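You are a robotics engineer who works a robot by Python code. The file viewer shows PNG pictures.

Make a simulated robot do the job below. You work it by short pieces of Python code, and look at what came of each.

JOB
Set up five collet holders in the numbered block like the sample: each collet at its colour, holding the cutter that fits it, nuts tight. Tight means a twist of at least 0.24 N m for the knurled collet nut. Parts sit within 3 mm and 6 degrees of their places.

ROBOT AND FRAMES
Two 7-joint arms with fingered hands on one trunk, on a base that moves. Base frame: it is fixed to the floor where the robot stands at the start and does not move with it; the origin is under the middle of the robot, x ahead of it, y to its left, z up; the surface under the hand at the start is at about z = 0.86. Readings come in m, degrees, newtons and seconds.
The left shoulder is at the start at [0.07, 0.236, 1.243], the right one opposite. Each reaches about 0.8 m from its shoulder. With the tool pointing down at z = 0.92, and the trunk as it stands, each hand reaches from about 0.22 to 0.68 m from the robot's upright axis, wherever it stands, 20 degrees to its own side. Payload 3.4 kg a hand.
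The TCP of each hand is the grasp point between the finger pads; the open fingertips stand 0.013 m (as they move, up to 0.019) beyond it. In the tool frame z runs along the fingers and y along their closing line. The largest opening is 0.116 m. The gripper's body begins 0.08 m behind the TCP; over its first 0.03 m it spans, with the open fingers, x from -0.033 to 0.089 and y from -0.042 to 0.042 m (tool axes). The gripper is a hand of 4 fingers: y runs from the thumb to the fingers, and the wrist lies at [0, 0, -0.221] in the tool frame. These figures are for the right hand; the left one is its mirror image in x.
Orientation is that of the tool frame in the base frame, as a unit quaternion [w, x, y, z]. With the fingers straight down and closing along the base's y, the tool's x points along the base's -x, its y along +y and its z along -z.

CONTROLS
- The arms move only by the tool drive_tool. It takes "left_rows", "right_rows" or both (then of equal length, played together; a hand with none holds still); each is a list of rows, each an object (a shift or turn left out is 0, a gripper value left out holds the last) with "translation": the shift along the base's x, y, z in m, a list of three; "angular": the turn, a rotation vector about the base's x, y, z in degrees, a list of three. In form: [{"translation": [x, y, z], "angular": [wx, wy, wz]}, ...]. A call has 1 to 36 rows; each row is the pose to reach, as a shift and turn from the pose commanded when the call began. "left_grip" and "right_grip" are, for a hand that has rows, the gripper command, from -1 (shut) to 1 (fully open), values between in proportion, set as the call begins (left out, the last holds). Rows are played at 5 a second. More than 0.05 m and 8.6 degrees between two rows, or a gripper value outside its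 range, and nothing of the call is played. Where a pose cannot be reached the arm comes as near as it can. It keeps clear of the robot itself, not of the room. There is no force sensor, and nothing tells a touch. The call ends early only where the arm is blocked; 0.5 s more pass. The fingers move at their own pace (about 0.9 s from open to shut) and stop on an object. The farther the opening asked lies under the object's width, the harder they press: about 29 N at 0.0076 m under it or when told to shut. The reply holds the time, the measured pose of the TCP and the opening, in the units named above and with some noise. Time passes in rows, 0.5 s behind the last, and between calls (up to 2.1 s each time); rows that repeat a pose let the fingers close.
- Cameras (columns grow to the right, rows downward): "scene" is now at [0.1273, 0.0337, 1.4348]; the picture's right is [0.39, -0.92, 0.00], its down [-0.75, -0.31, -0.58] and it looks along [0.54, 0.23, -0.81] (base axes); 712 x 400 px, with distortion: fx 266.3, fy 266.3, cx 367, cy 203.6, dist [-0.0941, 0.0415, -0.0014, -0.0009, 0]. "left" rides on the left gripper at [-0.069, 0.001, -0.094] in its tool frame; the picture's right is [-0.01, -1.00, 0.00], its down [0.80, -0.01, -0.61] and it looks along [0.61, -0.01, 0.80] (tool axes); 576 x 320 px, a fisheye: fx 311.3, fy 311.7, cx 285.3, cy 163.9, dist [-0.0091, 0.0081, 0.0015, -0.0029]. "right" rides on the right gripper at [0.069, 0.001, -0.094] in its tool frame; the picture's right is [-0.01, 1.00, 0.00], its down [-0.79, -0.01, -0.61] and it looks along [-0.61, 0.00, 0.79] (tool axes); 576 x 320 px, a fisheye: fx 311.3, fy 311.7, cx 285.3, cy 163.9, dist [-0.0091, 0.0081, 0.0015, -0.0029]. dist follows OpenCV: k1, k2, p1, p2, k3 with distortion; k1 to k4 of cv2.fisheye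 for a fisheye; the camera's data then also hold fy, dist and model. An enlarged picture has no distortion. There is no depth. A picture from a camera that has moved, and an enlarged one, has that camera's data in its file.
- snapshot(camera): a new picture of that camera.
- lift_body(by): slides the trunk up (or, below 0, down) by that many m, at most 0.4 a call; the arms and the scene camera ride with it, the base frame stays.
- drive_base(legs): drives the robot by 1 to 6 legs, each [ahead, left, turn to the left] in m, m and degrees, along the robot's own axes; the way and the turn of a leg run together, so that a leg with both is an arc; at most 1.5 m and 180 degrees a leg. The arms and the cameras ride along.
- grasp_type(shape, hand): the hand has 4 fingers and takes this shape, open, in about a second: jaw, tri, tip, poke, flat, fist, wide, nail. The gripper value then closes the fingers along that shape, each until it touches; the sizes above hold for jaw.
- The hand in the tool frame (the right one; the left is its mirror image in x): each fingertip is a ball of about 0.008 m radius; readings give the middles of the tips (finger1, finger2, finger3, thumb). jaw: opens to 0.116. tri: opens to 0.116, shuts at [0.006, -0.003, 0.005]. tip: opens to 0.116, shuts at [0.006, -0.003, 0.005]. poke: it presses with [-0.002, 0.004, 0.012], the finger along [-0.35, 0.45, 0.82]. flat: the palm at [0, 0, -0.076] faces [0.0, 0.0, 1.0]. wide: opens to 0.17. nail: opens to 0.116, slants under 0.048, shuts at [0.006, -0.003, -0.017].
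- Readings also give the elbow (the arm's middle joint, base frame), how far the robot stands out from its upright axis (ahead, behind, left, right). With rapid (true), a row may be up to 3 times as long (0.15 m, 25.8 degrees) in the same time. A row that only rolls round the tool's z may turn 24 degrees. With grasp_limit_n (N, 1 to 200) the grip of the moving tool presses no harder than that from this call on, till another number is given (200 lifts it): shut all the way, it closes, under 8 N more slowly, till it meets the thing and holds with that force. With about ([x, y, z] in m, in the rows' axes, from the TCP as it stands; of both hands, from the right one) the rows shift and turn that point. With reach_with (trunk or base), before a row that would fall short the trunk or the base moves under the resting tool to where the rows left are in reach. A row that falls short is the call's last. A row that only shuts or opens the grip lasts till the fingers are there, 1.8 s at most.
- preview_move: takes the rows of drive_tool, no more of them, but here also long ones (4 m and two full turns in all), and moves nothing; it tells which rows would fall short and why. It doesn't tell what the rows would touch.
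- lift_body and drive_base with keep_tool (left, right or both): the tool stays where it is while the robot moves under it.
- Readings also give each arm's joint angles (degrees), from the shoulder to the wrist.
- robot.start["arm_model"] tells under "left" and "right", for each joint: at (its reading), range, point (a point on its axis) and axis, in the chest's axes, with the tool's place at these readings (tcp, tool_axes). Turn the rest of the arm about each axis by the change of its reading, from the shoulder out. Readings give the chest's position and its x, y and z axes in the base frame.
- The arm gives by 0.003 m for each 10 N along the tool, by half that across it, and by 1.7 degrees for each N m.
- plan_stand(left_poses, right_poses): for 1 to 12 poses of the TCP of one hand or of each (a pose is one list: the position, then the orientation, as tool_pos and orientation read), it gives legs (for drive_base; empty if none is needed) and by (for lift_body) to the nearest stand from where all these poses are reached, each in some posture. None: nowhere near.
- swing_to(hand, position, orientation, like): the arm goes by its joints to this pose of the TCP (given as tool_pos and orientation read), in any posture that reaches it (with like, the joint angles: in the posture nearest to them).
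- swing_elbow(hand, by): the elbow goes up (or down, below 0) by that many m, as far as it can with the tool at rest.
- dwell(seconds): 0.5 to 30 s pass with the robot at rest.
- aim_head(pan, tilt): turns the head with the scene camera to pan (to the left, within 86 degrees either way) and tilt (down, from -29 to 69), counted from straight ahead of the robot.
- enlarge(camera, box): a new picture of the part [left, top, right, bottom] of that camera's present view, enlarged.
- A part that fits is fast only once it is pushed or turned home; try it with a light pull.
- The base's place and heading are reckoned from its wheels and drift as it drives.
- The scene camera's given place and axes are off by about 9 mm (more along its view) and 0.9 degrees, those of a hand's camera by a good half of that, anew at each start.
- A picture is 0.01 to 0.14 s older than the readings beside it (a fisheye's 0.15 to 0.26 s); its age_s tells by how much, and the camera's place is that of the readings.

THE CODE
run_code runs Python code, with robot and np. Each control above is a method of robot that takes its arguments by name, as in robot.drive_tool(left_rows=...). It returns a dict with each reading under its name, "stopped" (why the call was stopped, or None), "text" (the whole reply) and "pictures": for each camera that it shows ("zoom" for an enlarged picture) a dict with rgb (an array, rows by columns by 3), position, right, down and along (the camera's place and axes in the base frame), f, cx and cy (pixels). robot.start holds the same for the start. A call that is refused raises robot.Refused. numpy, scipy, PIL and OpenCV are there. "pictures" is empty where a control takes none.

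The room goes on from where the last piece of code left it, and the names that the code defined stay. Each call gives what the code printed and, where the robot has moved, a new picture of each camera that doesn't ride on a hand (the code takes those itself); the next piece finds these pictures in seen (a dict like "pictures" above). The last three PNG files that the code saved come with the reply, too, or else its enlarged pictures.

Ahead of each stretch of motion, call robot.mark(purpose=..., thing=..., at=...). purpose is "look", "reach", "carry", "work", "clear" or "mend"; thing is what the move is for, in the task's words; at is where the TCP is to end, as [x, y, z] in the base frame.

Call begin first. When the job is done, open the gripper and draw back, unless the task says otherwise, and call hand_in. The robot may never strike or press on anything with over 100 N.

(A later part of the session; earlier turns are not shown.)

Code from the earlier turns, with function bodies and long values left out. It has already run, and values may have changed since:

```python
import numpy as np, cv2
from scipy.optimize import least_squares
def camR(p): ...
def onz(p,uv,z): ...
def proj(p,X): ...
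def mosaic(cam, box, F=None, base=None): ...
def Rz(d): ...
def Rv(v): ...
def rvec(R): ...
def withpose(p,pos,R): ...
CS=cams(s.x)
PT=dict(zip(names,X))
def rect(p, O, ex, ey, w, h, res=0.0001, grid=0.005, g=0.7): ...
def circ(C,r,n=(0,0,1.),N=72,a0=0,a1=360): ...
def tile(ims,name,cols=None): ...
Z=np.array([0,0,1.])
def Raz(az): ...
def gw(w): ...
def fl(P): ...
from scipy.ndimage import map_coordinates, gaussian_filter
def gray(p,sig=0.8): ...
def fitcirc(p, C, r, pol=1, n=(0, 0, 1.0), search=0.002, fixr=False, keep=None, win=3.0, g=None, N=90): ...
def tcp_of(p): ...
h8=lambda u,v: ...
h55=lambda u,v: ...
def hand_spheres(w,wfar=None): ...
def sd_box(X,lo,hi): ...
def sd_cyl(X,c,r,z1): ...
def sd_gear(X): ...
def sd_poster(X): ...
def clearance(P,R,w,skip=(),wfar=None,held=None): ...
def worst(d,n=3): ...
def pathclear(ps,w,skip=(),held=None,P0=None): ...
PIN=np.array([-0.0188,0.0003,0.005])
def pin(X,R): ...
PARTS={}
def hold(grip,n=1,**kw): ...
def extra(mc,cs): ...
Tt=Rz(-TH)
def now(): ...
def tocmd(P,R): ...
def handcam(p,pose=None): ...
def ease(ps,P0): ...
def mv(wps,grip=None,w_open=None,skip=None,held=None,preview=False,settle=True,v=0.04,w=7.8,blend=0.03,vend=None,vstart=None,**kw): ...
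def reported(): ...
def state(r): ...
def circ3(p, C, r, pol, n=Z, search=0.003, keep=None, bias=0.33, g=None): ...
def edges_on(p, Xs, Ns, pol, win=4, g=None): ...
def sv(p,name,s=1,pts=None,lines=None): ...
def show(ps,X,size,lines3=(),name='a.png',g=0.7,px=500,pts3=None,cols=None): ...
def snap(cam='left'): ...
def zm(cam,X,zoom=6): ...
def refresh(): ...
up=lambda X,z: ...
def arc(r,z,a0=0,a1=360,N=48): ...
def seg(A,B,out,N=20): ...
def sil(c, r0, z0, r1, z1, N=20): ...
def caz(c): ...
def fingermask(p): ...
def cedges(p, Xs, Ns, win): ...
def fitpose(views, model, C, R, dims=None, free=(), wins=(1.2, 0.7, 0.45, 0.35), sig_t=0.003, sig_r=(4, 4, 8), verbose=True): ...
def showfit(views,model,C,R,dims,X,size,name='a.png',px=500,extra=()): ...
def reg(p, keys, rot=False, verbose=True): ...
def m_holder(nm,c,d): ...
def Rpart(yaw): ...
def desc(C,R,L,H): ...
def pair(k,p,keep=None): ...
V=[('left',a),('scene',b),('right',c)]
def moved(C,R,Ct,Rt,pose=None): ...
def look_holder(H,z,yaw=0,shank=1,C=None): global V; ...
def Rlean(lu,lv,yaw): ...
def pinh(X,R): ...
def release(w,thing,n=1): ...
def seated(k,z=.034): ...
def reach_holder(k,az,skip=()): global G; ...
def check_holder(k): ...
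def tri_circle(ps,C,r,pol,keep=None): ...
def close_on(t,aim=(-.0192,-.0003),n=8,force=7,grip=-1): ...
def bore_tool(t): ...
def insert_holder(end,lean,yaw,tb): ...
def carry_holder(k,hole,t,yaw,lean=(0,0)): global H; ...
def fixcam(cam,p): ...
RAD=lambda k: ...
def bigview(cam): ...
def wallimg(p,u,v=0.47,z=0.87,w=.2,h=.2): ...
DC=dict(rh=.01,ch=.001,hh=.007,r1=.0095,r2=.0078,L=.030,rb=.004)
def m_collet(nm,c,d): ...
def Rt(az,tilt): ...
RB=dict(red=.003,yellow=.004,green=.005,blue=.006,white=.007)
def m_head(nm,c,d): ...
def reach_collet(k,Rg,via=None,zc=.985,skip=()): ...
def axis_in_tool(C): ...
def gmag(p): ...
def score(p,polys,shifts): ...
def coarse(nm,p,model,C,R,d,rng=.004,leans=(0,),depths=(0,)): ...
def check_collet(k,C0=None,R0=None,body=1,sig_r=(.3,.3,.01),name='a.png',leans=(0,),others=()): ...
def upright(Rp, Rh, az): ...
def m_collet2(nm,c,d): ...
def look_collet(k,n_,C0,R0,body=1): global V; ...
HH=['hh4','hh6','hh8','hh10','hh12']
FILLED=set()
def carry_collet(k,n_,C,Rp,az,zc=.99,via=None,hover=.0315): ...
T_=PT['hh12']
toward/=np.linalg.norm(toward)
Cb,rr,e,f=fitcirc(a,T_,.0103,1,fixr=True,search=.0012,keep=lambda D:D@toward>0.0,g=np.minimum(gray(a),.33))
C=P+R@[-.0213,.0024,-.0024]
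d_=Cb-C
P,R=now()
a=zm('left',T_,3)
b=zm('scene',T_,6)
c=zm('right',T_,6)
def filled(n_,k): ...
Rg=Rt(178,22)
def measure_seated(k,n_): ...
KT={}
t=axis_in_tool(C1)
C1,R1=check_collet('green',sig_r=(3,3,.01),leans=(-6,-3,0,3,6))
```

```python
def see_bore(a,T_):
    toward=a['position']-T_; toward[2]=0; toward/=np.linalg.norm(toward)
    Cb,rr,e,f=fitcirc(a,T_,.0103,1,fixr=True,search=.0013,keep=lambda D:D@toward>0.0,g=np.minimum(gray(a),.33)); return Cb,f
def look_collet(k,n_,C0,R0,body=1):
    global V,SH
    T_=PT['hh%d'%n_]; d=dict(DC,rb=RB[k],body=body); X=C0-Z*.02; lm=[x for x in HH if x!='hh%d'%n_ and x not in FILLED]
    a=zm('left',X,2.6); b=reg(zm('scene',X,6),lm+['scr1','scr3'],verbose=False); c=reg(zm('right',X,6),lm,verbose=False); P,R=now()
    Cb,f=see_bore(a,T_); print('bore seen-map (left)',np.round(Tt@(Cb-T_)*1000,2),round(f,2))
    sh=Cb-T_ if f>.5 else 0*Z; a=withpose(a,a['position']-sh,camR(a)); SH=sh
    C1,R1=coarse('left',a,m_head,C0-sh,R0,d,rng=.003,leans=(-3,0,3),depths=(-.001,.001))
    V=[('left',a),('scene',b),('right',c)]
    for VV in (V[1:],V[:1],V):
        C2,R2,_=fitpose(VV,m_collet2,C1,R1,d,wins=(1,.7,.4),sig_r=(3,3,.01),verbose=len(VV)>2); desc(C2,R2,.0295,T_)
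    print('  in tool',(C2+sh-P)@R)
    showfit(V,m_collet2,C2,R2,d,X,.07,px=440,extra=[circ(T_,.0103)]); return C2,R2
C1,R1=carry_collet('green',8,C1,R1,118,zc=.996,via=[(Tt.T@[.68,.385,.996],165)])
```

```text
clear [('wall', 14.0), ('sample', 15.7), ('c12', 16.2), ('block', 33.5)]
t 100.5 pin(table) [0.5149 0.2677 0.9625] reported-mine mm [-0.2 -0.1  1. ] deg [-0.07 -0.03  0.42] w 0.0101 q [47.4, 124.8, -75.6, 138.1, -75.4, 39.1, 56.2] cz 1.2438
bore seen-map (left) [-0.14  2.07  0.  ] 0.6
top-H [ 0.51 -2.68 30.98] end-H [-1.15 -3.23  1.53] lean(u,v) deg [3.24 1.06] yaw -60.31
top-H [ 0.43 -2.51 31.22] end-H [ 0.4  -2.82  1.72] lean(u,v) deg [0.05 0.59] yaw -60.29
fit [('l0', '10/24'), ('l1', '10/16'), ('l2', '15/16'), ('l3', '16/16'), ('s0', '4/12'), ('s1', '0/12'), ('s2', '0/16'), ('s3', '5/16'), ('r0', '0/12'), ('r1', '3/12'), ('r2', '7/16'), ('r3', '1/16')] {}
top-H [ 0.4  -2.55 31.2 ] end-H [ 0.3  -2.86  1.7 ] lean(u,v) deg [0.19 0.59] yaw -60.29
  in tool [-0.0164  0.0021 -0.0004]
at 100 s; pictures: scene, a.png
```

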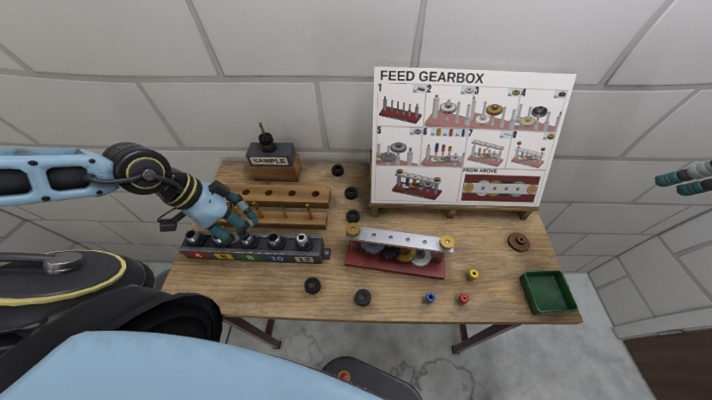

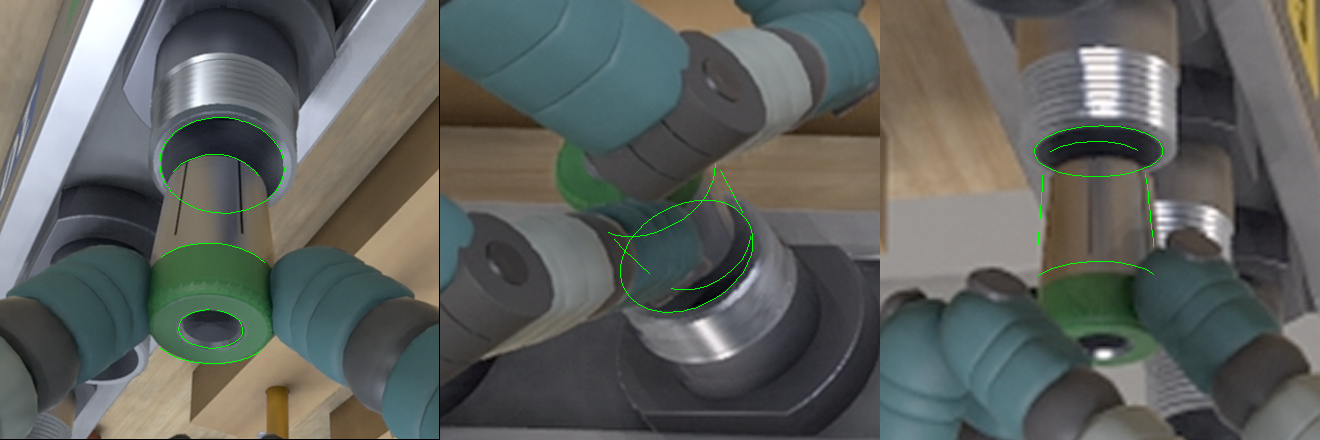

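```python
lib13=r'''
def fit2(views,model,C,R,dims,static,sh=None,wins=(1.5,1,.7,.45),sig_r=(3,3,.01),sig_s=0.0012,sig_t=.003,verbose=True,free=()):
    # static(nm,p)-> list of world polylines. each camera may shift: the hand camera by sig_s, the others by 0.3 mm
    C=np.array(C,float); C0=C.copy(); R0=R.copy(); dims=dict(dims); S=np.zeros((len(views),3)); sg_s=np.array([[sig_s if nm=='left' else .0003] for nm,_ in views])
    if sh is not None: S[0]=sh
    for win in wins:
        data=[]; ps=[]
        for i,(nm,p0) in enumerate(views):
            gray(p0); fingermask(p0)
            if '_c' not in p0: p0['_c']=[gaussian_filter((p0['rgb'][...,k].astype(np.float32)/255.)**0.6,0.8) for k in range(3)]
            p=withpose(p0,p0['position']+S[i],camR(p0)); ps.append(p)
            c=(p['position']-C)@R; px=((C-p['position'])@p['along'])/p['f']; w=max(1.75,win*.001/px); sg=max(0.35*px,0.00006)/px
            for j,(X,N) in enumerate(model(nm,c,dims)):
                E,nr,ok=cedges(p,C+X@R.T,None,w); data.append((i,c,j,None,E,nr,ok,sg))
            for j,X in enumerate(static(nm,p)):
                E,nr,ok=cedges(p,X,None,min(w,max(1.75,.0006/px))); data.append((i,c,'s%d'%j,X,E,nr,ok,sg))
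        nv=len(views)
        def f(x,raw=False):
            C1=C+x[:3]*.001; R1=R@Rv(x[3:6]); dS=x[6:6+3*nv].reshape(-1,3)*.001; r=[]; ms={}; dm=dict(dims)
            for k,v in zip(free,x[6+3*nv:]): dm[k]=dims[k]+v*.001
            for i,c,j,X,E,nr,ok,sg in data:
                if X is None:
                    if i not in ms: ms[i]=model(views[i][0],c,dm)
                    X=C1+ms[i][j][0]@R1.T
                r.append((((proj(ps[i],X-dS[i])-E)*nr).sum(1)/sg)[ok])
            if raw: return r
            return np.concatenate(r+[(C1-C0)/sig_t,rvec(R0.T@R1)/np.array(sig_r),((S+dS)/sg_s).ravel()*1.5,x[6+3*nv:]/2])
        def rho(z):
            n=len(z)-6-3*nv-len(free); out=np.empty((3,len(z))); t=1+z
            out[0]=np.log(t); out[1]=1/t; out[2]=-1/t**2; out[0,n:]=z[n:]; out[1,n:]=1; out[2,n:]=0; return out
        s=least_squares(f,np.zeros(6+3*nv+len(free)),loss=rho,f_scale=1.5,max_nfev=20); rr=f(s.x,True)
        C=C+s.x[:3]*.001; R=R@Rv(s.x[3:6]); S=S+s.x[6:6+3*nv].reshape(-1,3)*.001
        for k,v in zip(free,s.x[6+3*nv:]): dims[k]+=v*.001
    if verbose: print('fit',' '.join(views[d[0]][0][0]+str(d[2])+':%d/%d'%((np.abs(r)<2).sum(),len(d[6])) for d,r in zip(data,rr)),'| shifts',np.round(S@Tt.T*1000,2).tolist(),{k:round(float(dims[k])*1000,2) for k in free})
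    return C,R,[(nm,withpose(p,p['position']+S[i],camR(p))) for i,(nm,p) in enumerate(views)],S[0]
def near_arc(p,C,r,half=80,N=24,far=False):
    az=caz(p['position']-C)+(180 if far else 0); return C+arc(r,0,az-half,az+half,N)[0]
def showfit2(views,model,C,R,dims,static,X,size,name='a.png',px=440):
    ims=[]
    for nm,p in views: ims+=show([p],X,size,[C+x@R.T for x,_ in model(nm,(p['position']-C)@R,dims)]+list(static(nm,p)),None,px=px)
    tile(ims,name)
def slide(views,model,C,R,dims,dirn,rng=.003):
    best=[]
    for s in np.arange(-rng,rng+1e-9,.00025):
        C1=C+dirn*s; best.append((sum(score(p,[C1+X@R.T for X,_ in model(nm,(p['position']-C1)@R,dims)],np.zeros((1,2)))[0] for nm,p in views),s))
    return max(best)[1]
'''
open('lib13.py','w').write(lib13); exec(lib13)
def look_collet(k,n_,C0,R0,body=1):
    global V
    T_=PT['hh%d'%n_]; d=dict(DC,rb=RB[k],body=body); X=C0-Z*.02; lm=[x for x in HH if x!='hh%d'%n_ and x not in FILLED]
    a=zm('left',X,2.6); b=reg(zm('scene',X,6),lm+['scr1','scr3'],verbose=False); c=reg(zm('right',X,6),lm,verbose=False); P,R=now()
    Cb,f=see_bore(a,T_); sh=T_-Cb if f>.5 else 0*Z
    C1,R1=coarse('left',a,m_head,C0,R0,d,rng=.003,leans=(-3,0,3),depths=(-.001,.001))
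    C1,R1,_=fitpose([('left',a)],m_head,C1,R1,d,wins=(.8,.5),sig_r=(3,3,.01),verbose=False); print('  in tool',(C1-P)@R)
    dirn=a['position']-T_; dirn/=np.linalg.norm(dirn); s=slide([('right',c)],m_collet2,C1+sh,R1,d,dirn); sh=sh+dirn*s; print('start shift',np.round(Tt@sh*1000,2))
    st=lambda nm,p:[near_arc(p,T_,.0103,65)]
    C2,R2,V,sh=fit2([('left',a),('scene',b),('right',c)],m_collet2,C1+sh,R1,d,st,sh=sh,wins=(.8,.6,.45)); desc(C2,R2,.0295,T_)
    showfit2(V,m_collet2,C2,R2,d,st,X,.07); return C2,R2
C1,R1=look_collet('green',8,PT['hh8']+Z*.0315,R1)
```

```text
in tool [-0.0164  0.002  -0.0003]
start shift [-0.51 -0.89  1.45]
fit l0:13/24 l1:14/16 l2:14/16 l3:16/16 ls0:24/24 s0:11/12 s1:2/12 s2:10/16 s3:3/16 ss0:16/24 r0:12/12 r1:8/12 r2:16/16 r3:0/16 rs0:24/24 | shifts [[-0.55, -0.62, 2.07], [0.05, -0.05, -0.0], [-0.03, 0.01, 0.05]] {}
top-H [-0.26 -1.1  33.27] end-H [-0.26 -1.31  3.77] lean(u,v) deg [-0.01  0.41] yaw -60.29
at 100 s; pictures: a.png
```

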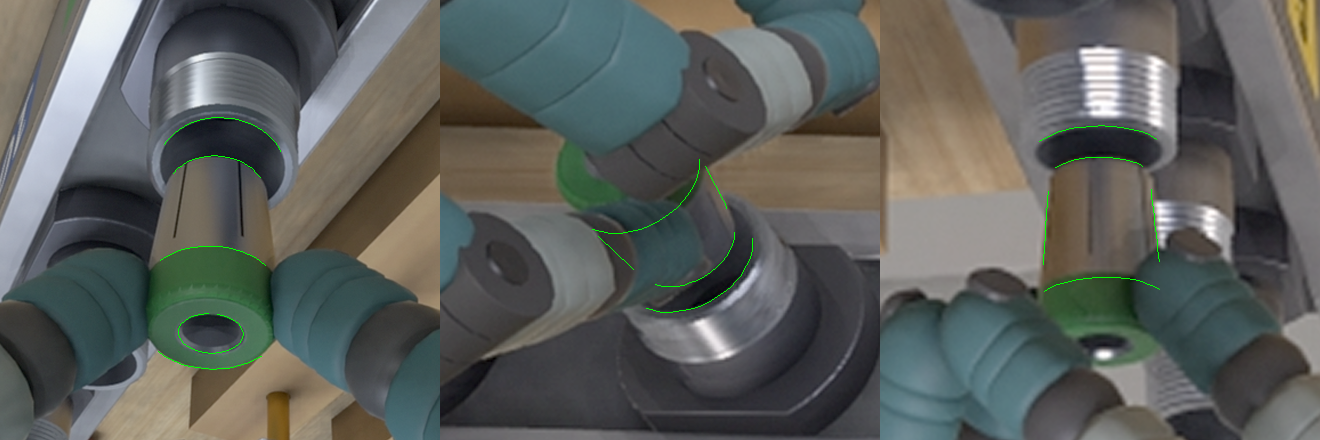

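```python
def set_collet(k,n_,C,Rp,zrel=.014):
    T_=PT['hh%d'%n_]; P,R=now(); d_=T_-(C-Rp[:,2]*.015); d_[2]=0; dz=C[2]-T_[2]-zrel
    r=mv([(P+d_-Z*.003,R),(P+d_-Z*dz,R)],v=0.008,blend=.002,vend=.003,settle=False)
    release(.028,k+' collet',n=1); filled(n_,k)
    a=zm('left',T_,3); show([a],T_,.06,[],'c.png',px=300)
set_collet('green',8,C1,R1)
# preview the way to the blue collet
for az,tl in ((170,20),(170,15),(160,20),(150,30),(60,0),(100,0)):
    Rg=Rt(az,tl); G=PT['blue']-Z*.0055; P,R=now(); X0=P+R@PIN
    print(az,tl,end=' '); mv([pin(up(X0,.985),R),pinh(Tt.T@[.46,.1,.995],Rt((az+118)/2,tl)),pinh(Tt.T@[.41,-.08,.97],Rg),pinh(up(G,.94),Rg),pinh(G,Rg)],w_open=.031,skip=[],preview=True)
```

```text
t 101.7 pin(table) [0.5151 0.2689 0.9432] reported-mine mm [ 0.5 -0.6  0.1] deg [-0.04 -0.04  0.32] w 0.0101 q [45.2, 122.4, -77.8, 136.8, -78.6, 35.7, 57.1] cz 1.2438
released 103.4 0.0291
170 20 clear [('K8', 4.6), ('blue', 4.7), ('Hhole8', 7.0), ('table', 15.6)]
17 rows: left hand would fall short: row 3, 4, 5, 6, 7, 8, 9, 10, 11, 12, 13, 14, 15, 16, 17 (row 3: joint 4 at its end (1 is at the shoulder); short by 0.034 m and 5.0 degrees; another posture of the arm reaches the last pose; with reach_with the robot looks for a place from which the rows are in reach)
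170 15 clear [('K8', 4.6), ('blue', 4.7), ('Hhole8', 7.0), ('gearbox', 13.1)]
17 rows: left hand would fall short: row 3, 4, 5, 6, 7, 8, 9, 10, 11, 12, 13, 14, 15, 16, 17 (row 3: joint 4 at its end (1 is at the shoulder); short by 0.033 m and 5.0 degrees; another posture of the arm reaches the last pose; with reach_with the robot looks for a place from which the rows are in reach)
160 20 clear [('K8', 4.7), ('blue', 4.7), ('Hhole8', 7.0), ('gearbox', 14.5)]
17 rows: left hand would fall short: row 3, 4, 5, 6, 7, 8, 9, 10, 11, 12, 13, 14, 15, 16, 17 (row 3: joint 4 at its end (1 is at the shoulder); short by 0.033 m and 4.0 degrees; another posture of the arm reaches the last pose; with reach_with the robot looks for a place from which the rows are in reach)
150 30 clear [('K8', 4.7), ('blue', 4.7), ('Hhole8', 7.1), ('gearbox', 15.4)]
17 rows: left hand would fall short: row 3, 4, 5, 6, 7, 8, 9, 10, 11, 12, 13, 14, 15, 16, 17 (row 3: joint 4 at its end (1 is at the shoulder); short by 0.034 m and 4.0 degrees; another posture of the arm reaches the last pose; with reach_with the robot looks for a place from which the rows are in reach)
60 0 clear [('blue', 4.7), ('K8', 4.8), ('red', 6.5), ('Hhole8', 7.3)]
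17 rows: left hand would fall short: row 3, 4, 5, 6, 7, 8, 9, 10, 11, 12, 13, 14, 15 (row 3: joint 4 at its end (1 is at the shoulder); short by 0.024 m and 4.0 degrees; another posture of the arm reaches the last pose; with reach_with the robot looks for a place from which the rows are in reach)
100 0 clear [('gearbox', 4.5), ('blue', 4.7), ('K8', 4.8), ('Hhole8', 7.3)]
17 rows: left hand would fall short: row 3, 4, 5, 6, 7, 8, 9, 10, 11, 12, 13, 14, 15 (row 3: joint 4 at its end (1 is at the shoulder); short by 0.027 m and 3.0 degrees; another posture of the arm reaches the last pose; with reach_with the robot looks for a place from which the rows are in reach)
at 103 s; pictures: scene, c.png
```

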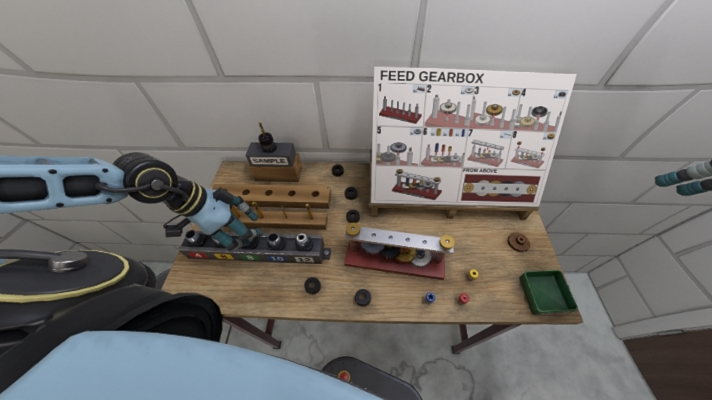

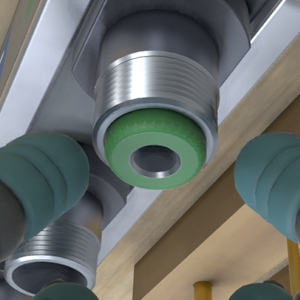

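```python
TB=lambda u,v,z:Tt.T@np.array([u,v,z])
G=PT['blue']-Z*.0055; P,R=now(); X0=P+R@PIN
for az in (60,100):
    Rg=Raz(az)
    wps=[pin(up(X0,.968),R),pinh(TB(.52,.19,.985),Rt(112,6)),pinh(TB(.47,.085,.99),Raz((az+100)/2)),pinh(TB(.425,-.02,.975),Rg),pinh(up(G,.935),Rg),pinh(G,Rg)]
    mv(wps,w_open=.031,skip=[],preview=True,blend=.02)
```

```text
clear [('blue', 4.7), ('K8', 5.1), ('red', 6.5), ('Hhole8', 7.2)]
18 rows: every row is in reach
clear [('gearbox', 4.5), ('blue', 4.7), ('K8', 5.0), ('Hhole8', 7.1)]
17 rows: every row is in reach
at 103 s; pictures: scene
```

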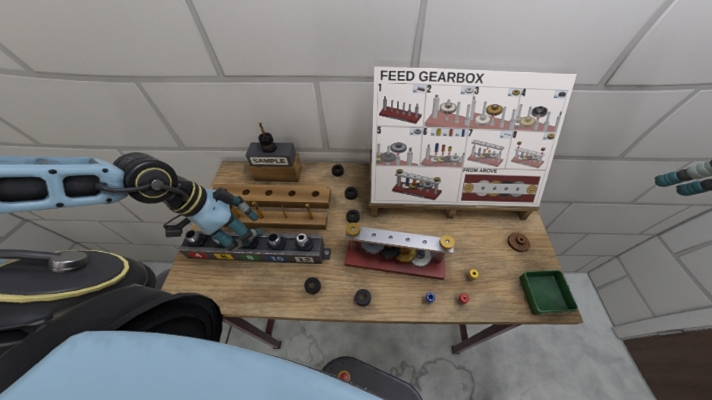

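```python
Rg=Raz(60)
wps=[pin(up(X0,.968),R),pinh(TB(.52,.19,.985),Rt(112,6)),pinh(TB(.47,.085,.99),Raz(85)),pinh(TB(.425,-.02,.975),Raz(65)),pinh(up(G,.935),Rg),pinh(G,Rg)]
PINH=np.array([-0.0190,0.0010,0.005]); wps[-2:]=[pinh(up(G,.935),Rg),pinh(G,Rg)]
robot.mark(purpose='reach',thing='blue collet',at=fl(wps[-1][0]))
r=mv(wps,grip=gw(.030),w_open=.031,skip=[],blend=.02,vend=.005)
C1,R1=check_collet('blue'); t=axis_in_tool(C1); print(t)
KT[8]=measure_seated('green',8)
```

```text
clear [('blue', 4.0), ('K8', 5.1), ('red', 6.4), ('Hhole8', 7.2)]
t 107.8 pin(table) [ 0.4074 -0.1412  0.8839] reported-mine mm [-0.6 -1.2 -0.7] deg [-0.14 -0.2   0.17] w 0.0311 q [62.5, 9.2, -89.8, 101.5, -117.7, 91.3, 83.8] cz 1.2429
fit [('l0', '5/24'), ('l1', '16/16'), ('l2', '16/16'), ('l3', '15/16')] {}
top-map [ 1.8   2.94 -0.55] in tool [-0.0224  0.0009  0.    ] lean [0.61 0.78]
[-0.0224  0.0009  0.0045]
fit [('s0', '4/24'), ('s1', '0/16'), ('r0', '13/24'), ('r1', '6/16')] {}
green top-nose [ 1.15 -3.1   5.48]
at 108 s; pictures: scene, a.png, b.png
```

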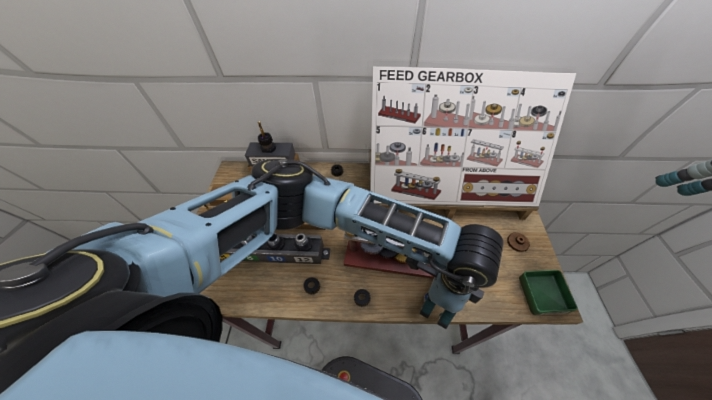

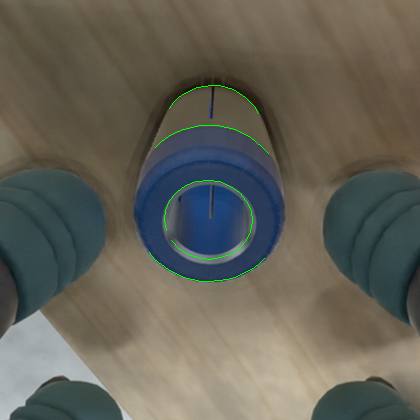

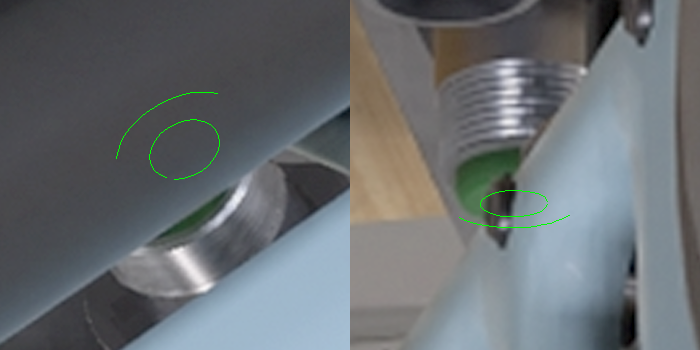

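```python
KT.pop(8)
r=close_on(t,aim=(-.0191,.0012),n=7,force=5); P,R=now(); C1,R1=check_collet('blue',C1,sig_r=(3,3,.01),leans=(-6,-3,0,3,6)); print(axis_in_tool(C1))
```

```text
closed t 109.8 near gap 14.4 far gap -3.8 mid [-0.0187 -0.0013  0.0045]
fit [('l0', '6/24'), ('l1', '16/16'), ('l2', '16/16'), ('l3', '14/16')] {}
top-map [ 0.89 -1.33 -0.63] in tool [-0.0184 -0.0002  0.0007] lean [0.52 0.92]
[-0.0184 -0.0002  0.0045]
at 110 s; pictures: scene, a.png
```

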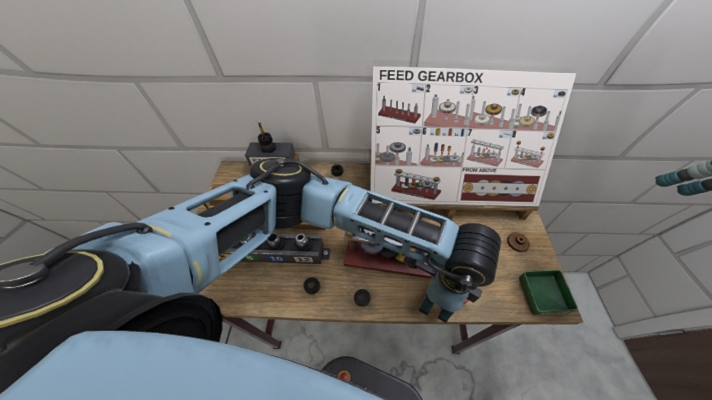

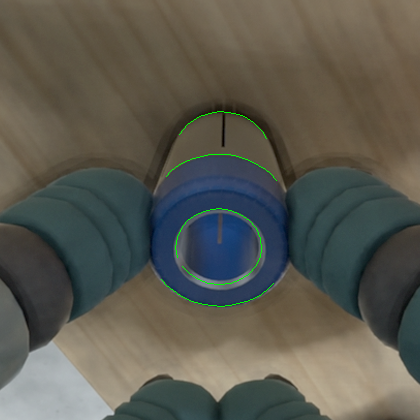

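```python
def test_lift(k,C1,R1,n_):
    P,R=now(); t0_=(C1-P)@R; Rin=R.T@R1
    robot.mark(purpose='carry',thing=k+' collet',at=fl(pinh(PT['hh%d'%n_]+Z*.008,R)[0]))
    r=mv([(P+Z*.004,R)],v=0.004); tp=np.array(r['left_fingertips']); print('near gap',round((tp[0,1]-tp[3,1]-.016)*1000,1))
    P,R=now(); C2,R2=check_collet(k,P+R@t0_,R@Rin,sig_r=(3,3,.01),leans=(-3,0,3),name='b.png'); return C2,R2,np.linalg.norm((C2-P)@R-t0_)
C1,R1,dd=test_lift('blue',C1,R1,10); print(dd)
if dd<.0009:
    C1,R1=carry_collet('blue',10,C1,R1,150,zc=.945,via=[(TB(.425,-.02,.985),80),(TB(.475,.085,.995),115)])
```

```text
t 110.9 pin(table) [ 0.4093 -0.1385  0.8879] reported-mine mm [ 0.1 -1.  -0.2] deg [-0.15 -0.21  0.09] w 0.006 q [62.8, 9.9, -89.4, 102.4, -117.3, 91.7, 83.8] cz 1.2429
near gap 15.3
fit [('l0', '5/24'), ('l1', '16/16'), ('l2', '16/16'), ('l3', '13/16')] {}
top-map [-0.03 -0.07  0.14] in tool [-0.0183 -0.0003  0.0005] lean [-0.72  0.89]
0.00016167966411085753
clear [('gearbox', 8.6), ('red', 12.8), ('K12', 18.7), ('Hhole12', 23.3)]
t 115.5 pin(table) [0.5121 0.2029 0.9643] reported-mine mm [-0.7  0.6  0.1] deg [-0.01 -0.14  0.21] w 0.0059 q [56.8, 92.7, -69.1, 135.2, -96.6, 79.9, 125.2] cz 1.2442
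  in tool [-0.0183 -0.0003  0.0004]
start shift [-0.12  0.71  0.23]
fit l0:3/24 l1:15/16 l2:16/16 l3:13/16 ls0:24/24 s0:1/12 s1:9/12 s2:12/16 s3:6/16 ss0:18/24 r0:8/12 r1:4/12 r2:16/16 r3:0/16 rs0:24/24 | shifts [[-0.18, 0.74, 0.65], [-0.01, 0.08, 0.03], [-0.23, -0.0, -0.13]] {}
top-H [-0.13  0.75 32.27] end-H [-0.32  1.    2.77] lean(u,v) deg [ 0.37 -0.49] yaw 89.97
at 116 s; pictures: scene, b.png, a.png
```

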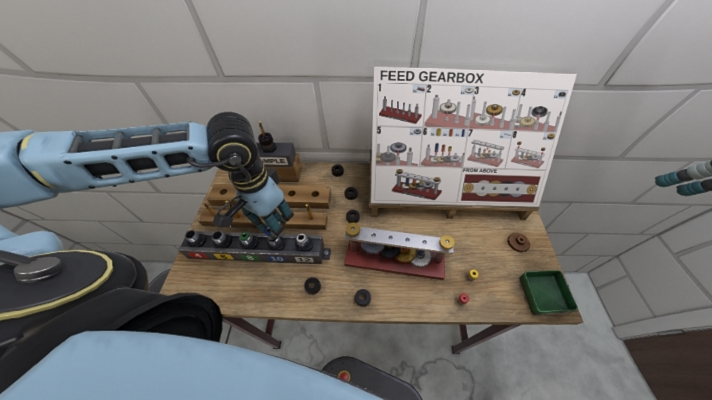

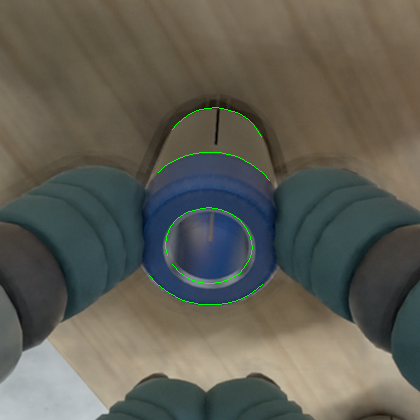

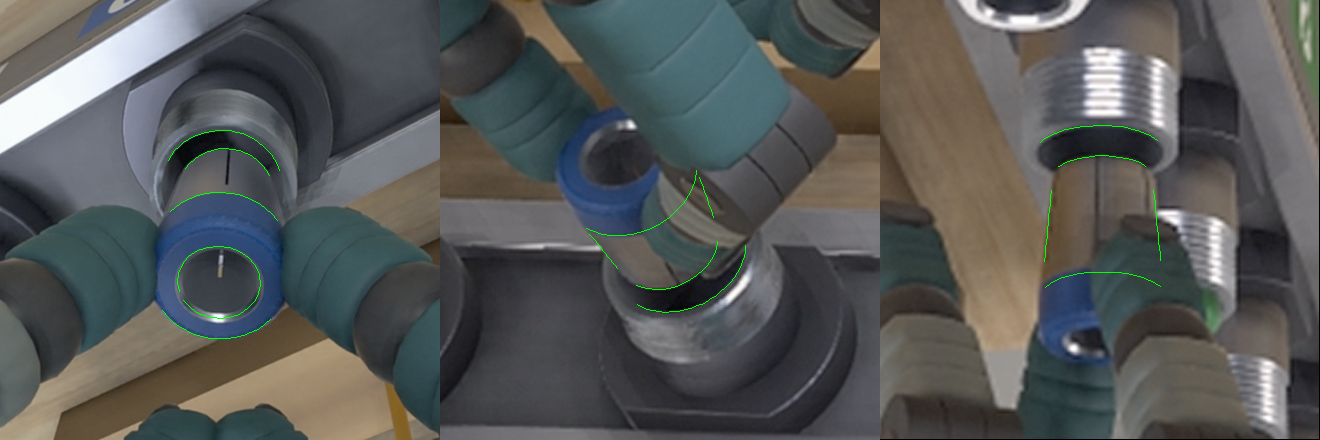

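```python
KT[8]=measure_seated('green',8)
set_collet('blue',10,C1,R1,zrel=.012)
P,R=now(); X0=P+R@PIN; Rg=Raz(115); G=PT['yellow']-Z*.0062+TB(.001,.002,0)
wps=[pin(up(X0,.98),R),pinh(TB(.475,.085,.992),Raz(135)),pinh(TB(.43,-.03,.985),Raz(122)),pinh(TB(.43,-.19,.975),Rg),pinh(up(G,.94),Rg),pinh(G,Rg)]
robot.mark(purpose='reach',thing='yellow collet',at=fl(wps[-1][0]))
r=mv(wps,grip=gw(.030),w_open=.031,skip=[],blend=.02,vend=.005)
C1,R1=check_collet('yellow',PT['yellow']+TB(.001,.002,0)); t=axis_in_tool(C1); print(t)
```

```text
fit [('s0', '9/24'), ('s1', '16/16'), ('r0', '6/24'), ('r1', '5/16')] {}
green top-nose [-0.13 -0.63  4.73]
t 116.8 pin(table) [0.5123 0.202  0.9441] reported-mine mm [-0.6  0.1  0.4] deg [-0.05 -0.19  0.19] w 0.0059 q [54.6, 91.3, -70.9, 134.2, -99.9, 77.4, 125.8] cz 1.2442
released 117.9 0.0276
clear [('yellow', 2.3), ('gearbox', 4.6), ('K10', 6.2), ('Hhole10', 8.3)]
t 122.9 pin(table) [ 0.4621 -0.2422  0.8836] reported-mine mm [-0.2  0.8 -1.1] deg [-0.13 -0.16  0.3 ] w 0.0292 q [67.2, -10.2, -86.2, 61.7, -113.6, 86.1, 118.9] cz 1.2412
fit [('l0', '10/24'), ('l1', '13/16'), ('l2', '13/16'), ('l3', '14/16')] {}
top-map [-0.42 -0.27  0.  ] in tool [-0.0189  0.0015 -0.0012] lean [-0.25  0.95]
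[-0.0189  0.0015  0.0045]
at 123 s; pictures: scene, b.png, c.png, a.png
```

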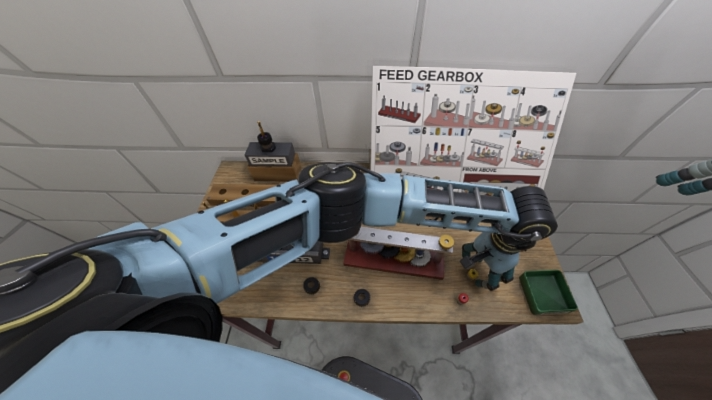

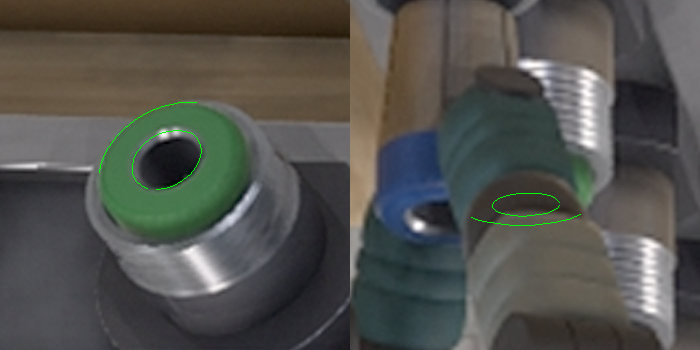

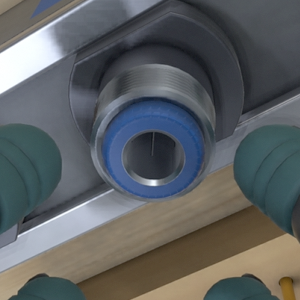

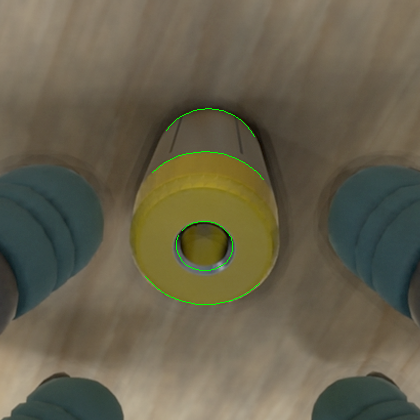

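```python
r=close_on(t,aim=(-.0191,.0012),n=7,force=5); C1,R1=check_collet('yellow',C1,sig_r=(3,3,.01),leans=(-6,-3,0,3,6),name='b.png'); t=axis_in_tool(C1); print(t)
if abs(t[0]+.019)<.0013:
    C1,R1=carry_collet('yellow',6,C1,R1,160,zc=.975,via=[(TB(.425,-.17,.99),118),(TB(.43,-.03,.992),125),(TB(.485,.085,.995),138),(TB(.518,.2,.99),150)])
```

```text
closed t 124.9 near gap 15.7 far gap -2.0 mid [-0.019   0.0002  0.0052]
fit [('l0', '10/24'), ('l1', '13/16'), ('l2', '15/16'), ('l3', '15/16')] {}
top-map [ 1.47 -0.2  -0.18] in tool [-0.0181  0.0002 -0.001 ] lean [-0.04  0.91]
[-0.0181  0.0002  0.0045]
clear [('gearbox', 10.7), ('K8', 13.9), ('K10', 16.4), ('K12', 19.2)]
t 131.3 pin(table) [0.5126 0.3317 0.9626] reported-mine mm [-0.7  1.6 -1.1] deg [-0.06 -0.41  0.18] w 0.0001 q [59.0, 115.1, -77.4, 129.9, -90.4, 70.4, 108.1] cz 1.2411
  in tool [-0.0191  0.004   0.0027]
start shift [ 0.01  1.47 -0.91]
fit l0:0/24 l1:3/16 l2:7/16 l3:10/16 ls0:24/24 s0:2/12 s1:4/12 s2:10/16 s3:10/16 ss0:21/24 r0:2/12 r1:9/12 r2:13/16 r3:9/16 rs0:24/24 | shifts [[-0.01, 1.52, -0.89], [-0.07, 0.08, -0.04], [-0.1, -0.05, -0.16]] {}
top-H [-2.02 -1.73 26.4 ] end-H [-1.59 -0.53 -3.07] lean(u,v) deg [-0.84 -2.33] yaw 44.98
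at 131 s; pictures: scene, b.png, a.png
```

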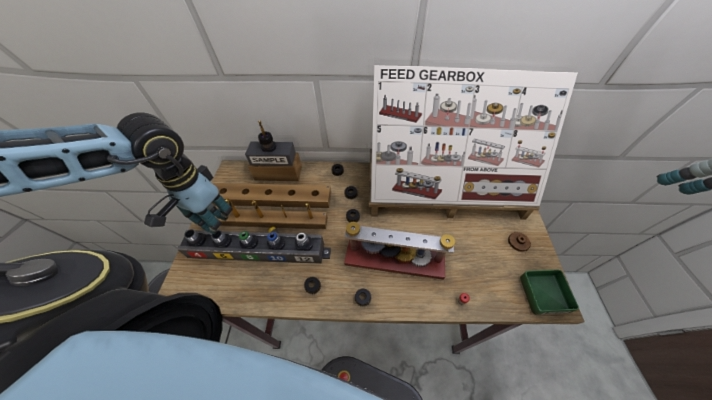

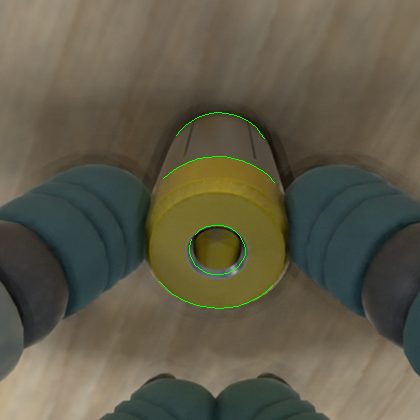

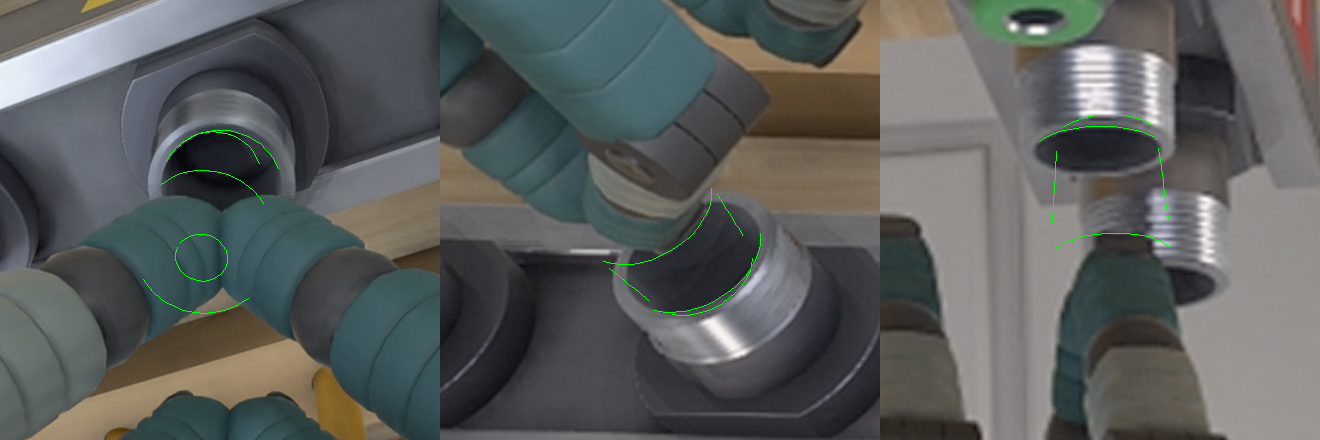

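```python
M3=fixcam('scene',mosaic('scene',[170,160,480,320])); sv(M3,'a.png',0.75)
```

```text
at 131 s; pictures: a.png
```

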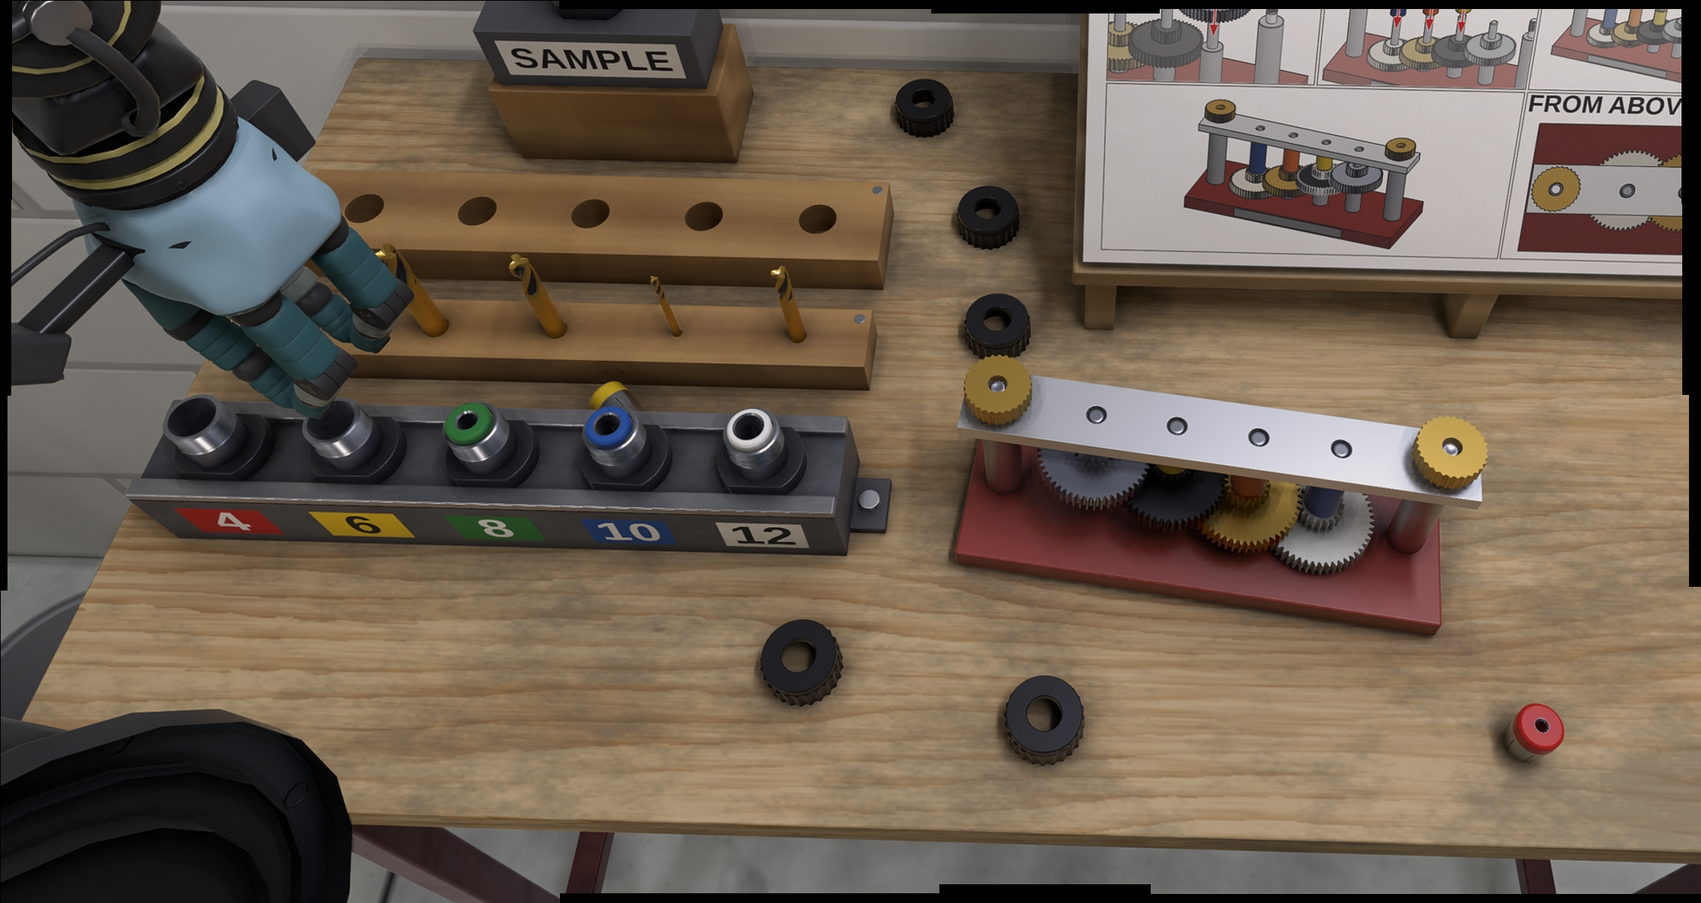

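```python
robot.mark(purpose='mend',thing='yellow collet',at=fl(now()[0]))
r=robot.dwell(seconds=1.0)
Y=onz(M3,((612+.5)/.75,(400+.5)/.75),.87); print(Tt@Y)
a=zm('left',Y,2); b=zm('scene',Y,5); c=zm('right',Y,5)
show([a,b,c],Y,.14,[],px=560)
```

```text
[0.5665 0.234  0.87  ]
at 132 s; pictures: scene, a.png
```

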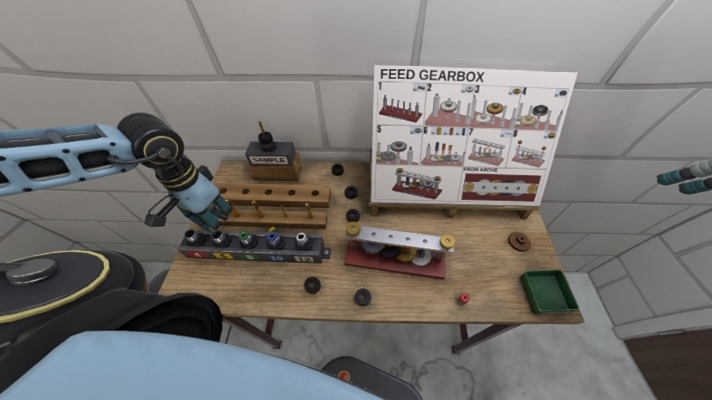

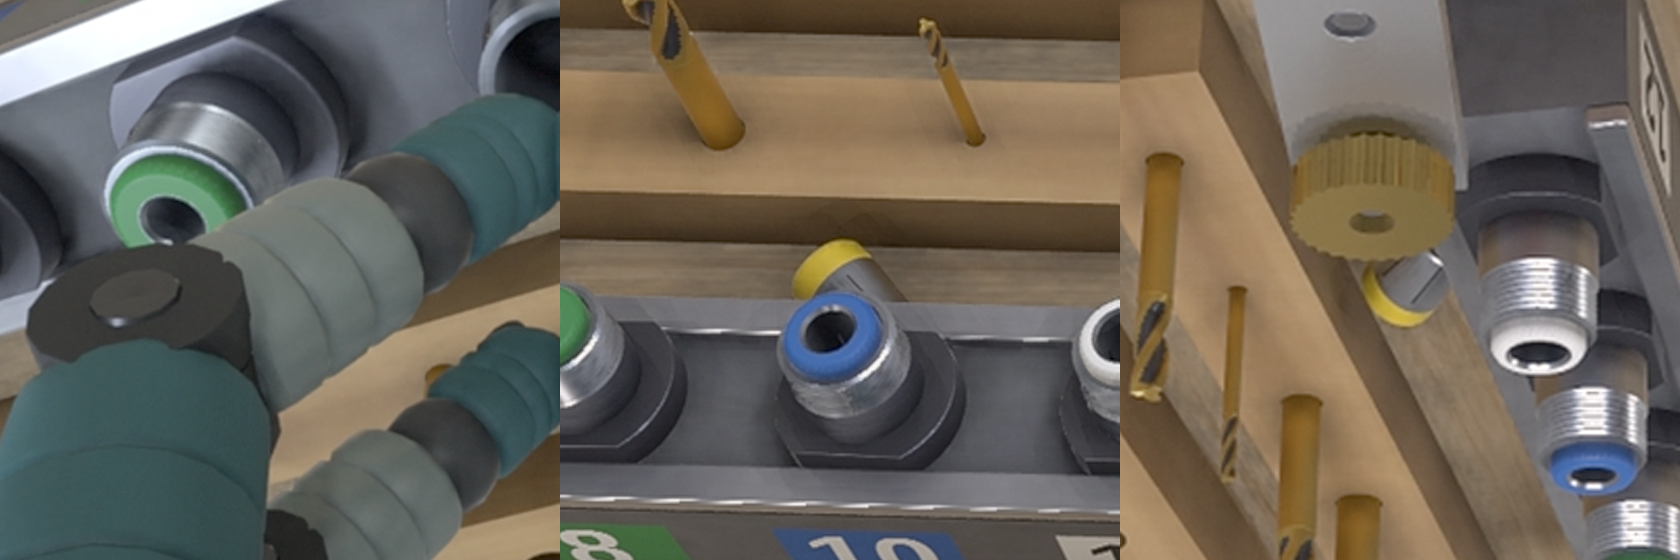

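```python
b=reg(zm('scene',Y,6),['hh4','hh6','scr1'],verbose=True); c=reg(zm('right',Y,6),['hh4','hh6'])
def lying(azd):   # part z (toward the head) along table azimuth azd
    zz=Tt.T@Rz(azd)@Rv([0,-4,0])@[1,0,0.]; x=Z-zz*zz[2]; x/=np.linalg.norm(x); return np.stack([x,np.cross(zz,x),zz],1)
def m_ly(nm,c,d):
    az=caz(c); return sil(c,d['r1']+.0003,-.010,d['r2']+.0004,-.024,12)+[arc(d['rh'],-d['hh'],az-80,az+80,20),arc(d['rh']-.0003,-.0005,az-80,az+80,20)]+([arc(d['r2'],-d['L'],az-80,az+80,16)] if nm=='right' else [])
best=None
for azd in (25,35,45):
    R0=lying(azd); C0=TB(.5725,.2385,.871)
    C0,_=coarse('scene',b,m_ly,C0,R0,DC,rng=.005)
    C2,R2,VV,_=fit2([('scene',b),('right',c)],m_ly,C0,R0,DC,lambda nm,p:[],wins=(2,1.5,1,.6),sig_r=(10,2,.01))
    print(Tt@C2,Tt@R2[:,2],np.degrees(np.arctan2(*(Tt@R2[:,2])[1::-1])))
    if azd==35: CY,RY,VY=C2,R2,VV
showfit2(VY,m_ly,CY,RY,DC,lambda nm,p:[],CY-RY[:,2]*.012,.06,px=500)
tile([rect(CS[n],TB(.56,.25,zz),-Tt[1],Tt[0],.06,.1,res=.0002,grid=.01) for n,zz in (('ML1',.860),('M1',.860),('ML1',.8853),('ML1',.9087))],'b.png')
```

```text
reg ['scr1'] [-0.24 -0.05 -0.06] [-0.01  0.04  0.  ] rms 0.01
reg ['hh6'] [-0.06 -0.01 -0.02] [-0.01  0.    0.01] rms 0.0
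fit s0:11/12 s1:12/12 s2:4/20 s3:7/20 r0:0/12 r1:3/12 r2:6/20 r3:8/20 r4:13/16 | shifts [[0.1, -0.01, 0.04], [-0.1, 0.01, -0.05]] {}
[0.5704 0.2361 0.8709] [0.8821 0.4615 0.0943] 27.618307340601884
fit s0:12/12 s1:11/12 s2:4/20 s3:8/20 r0:0/12 r1:0/12 r2:8/20 r3:11/20 r4:12/16 | shifts [[0.31, 0.05, 0.23], [-0.31, -0.04, -0.24]] {}
[0.5693 0.2364 0.8711] [0.8609 0.4957 0.1146] 29.931157077873678
fit s0:11/12 s1:3/12 s2:20/20 s3:20/20 r0:0/12 r1:4/12 r2:19/20 r3:20/20 r4:7/16 | shifts [[0.05, -0.01, -0.0], [-0.04, 0.01, -0.01]] {}
[0.5684 0.2381 0.8712] [0.6455 0.7586 0.0883] 49.60739483030308
at 132 s; pictures: a.png, b.png
```

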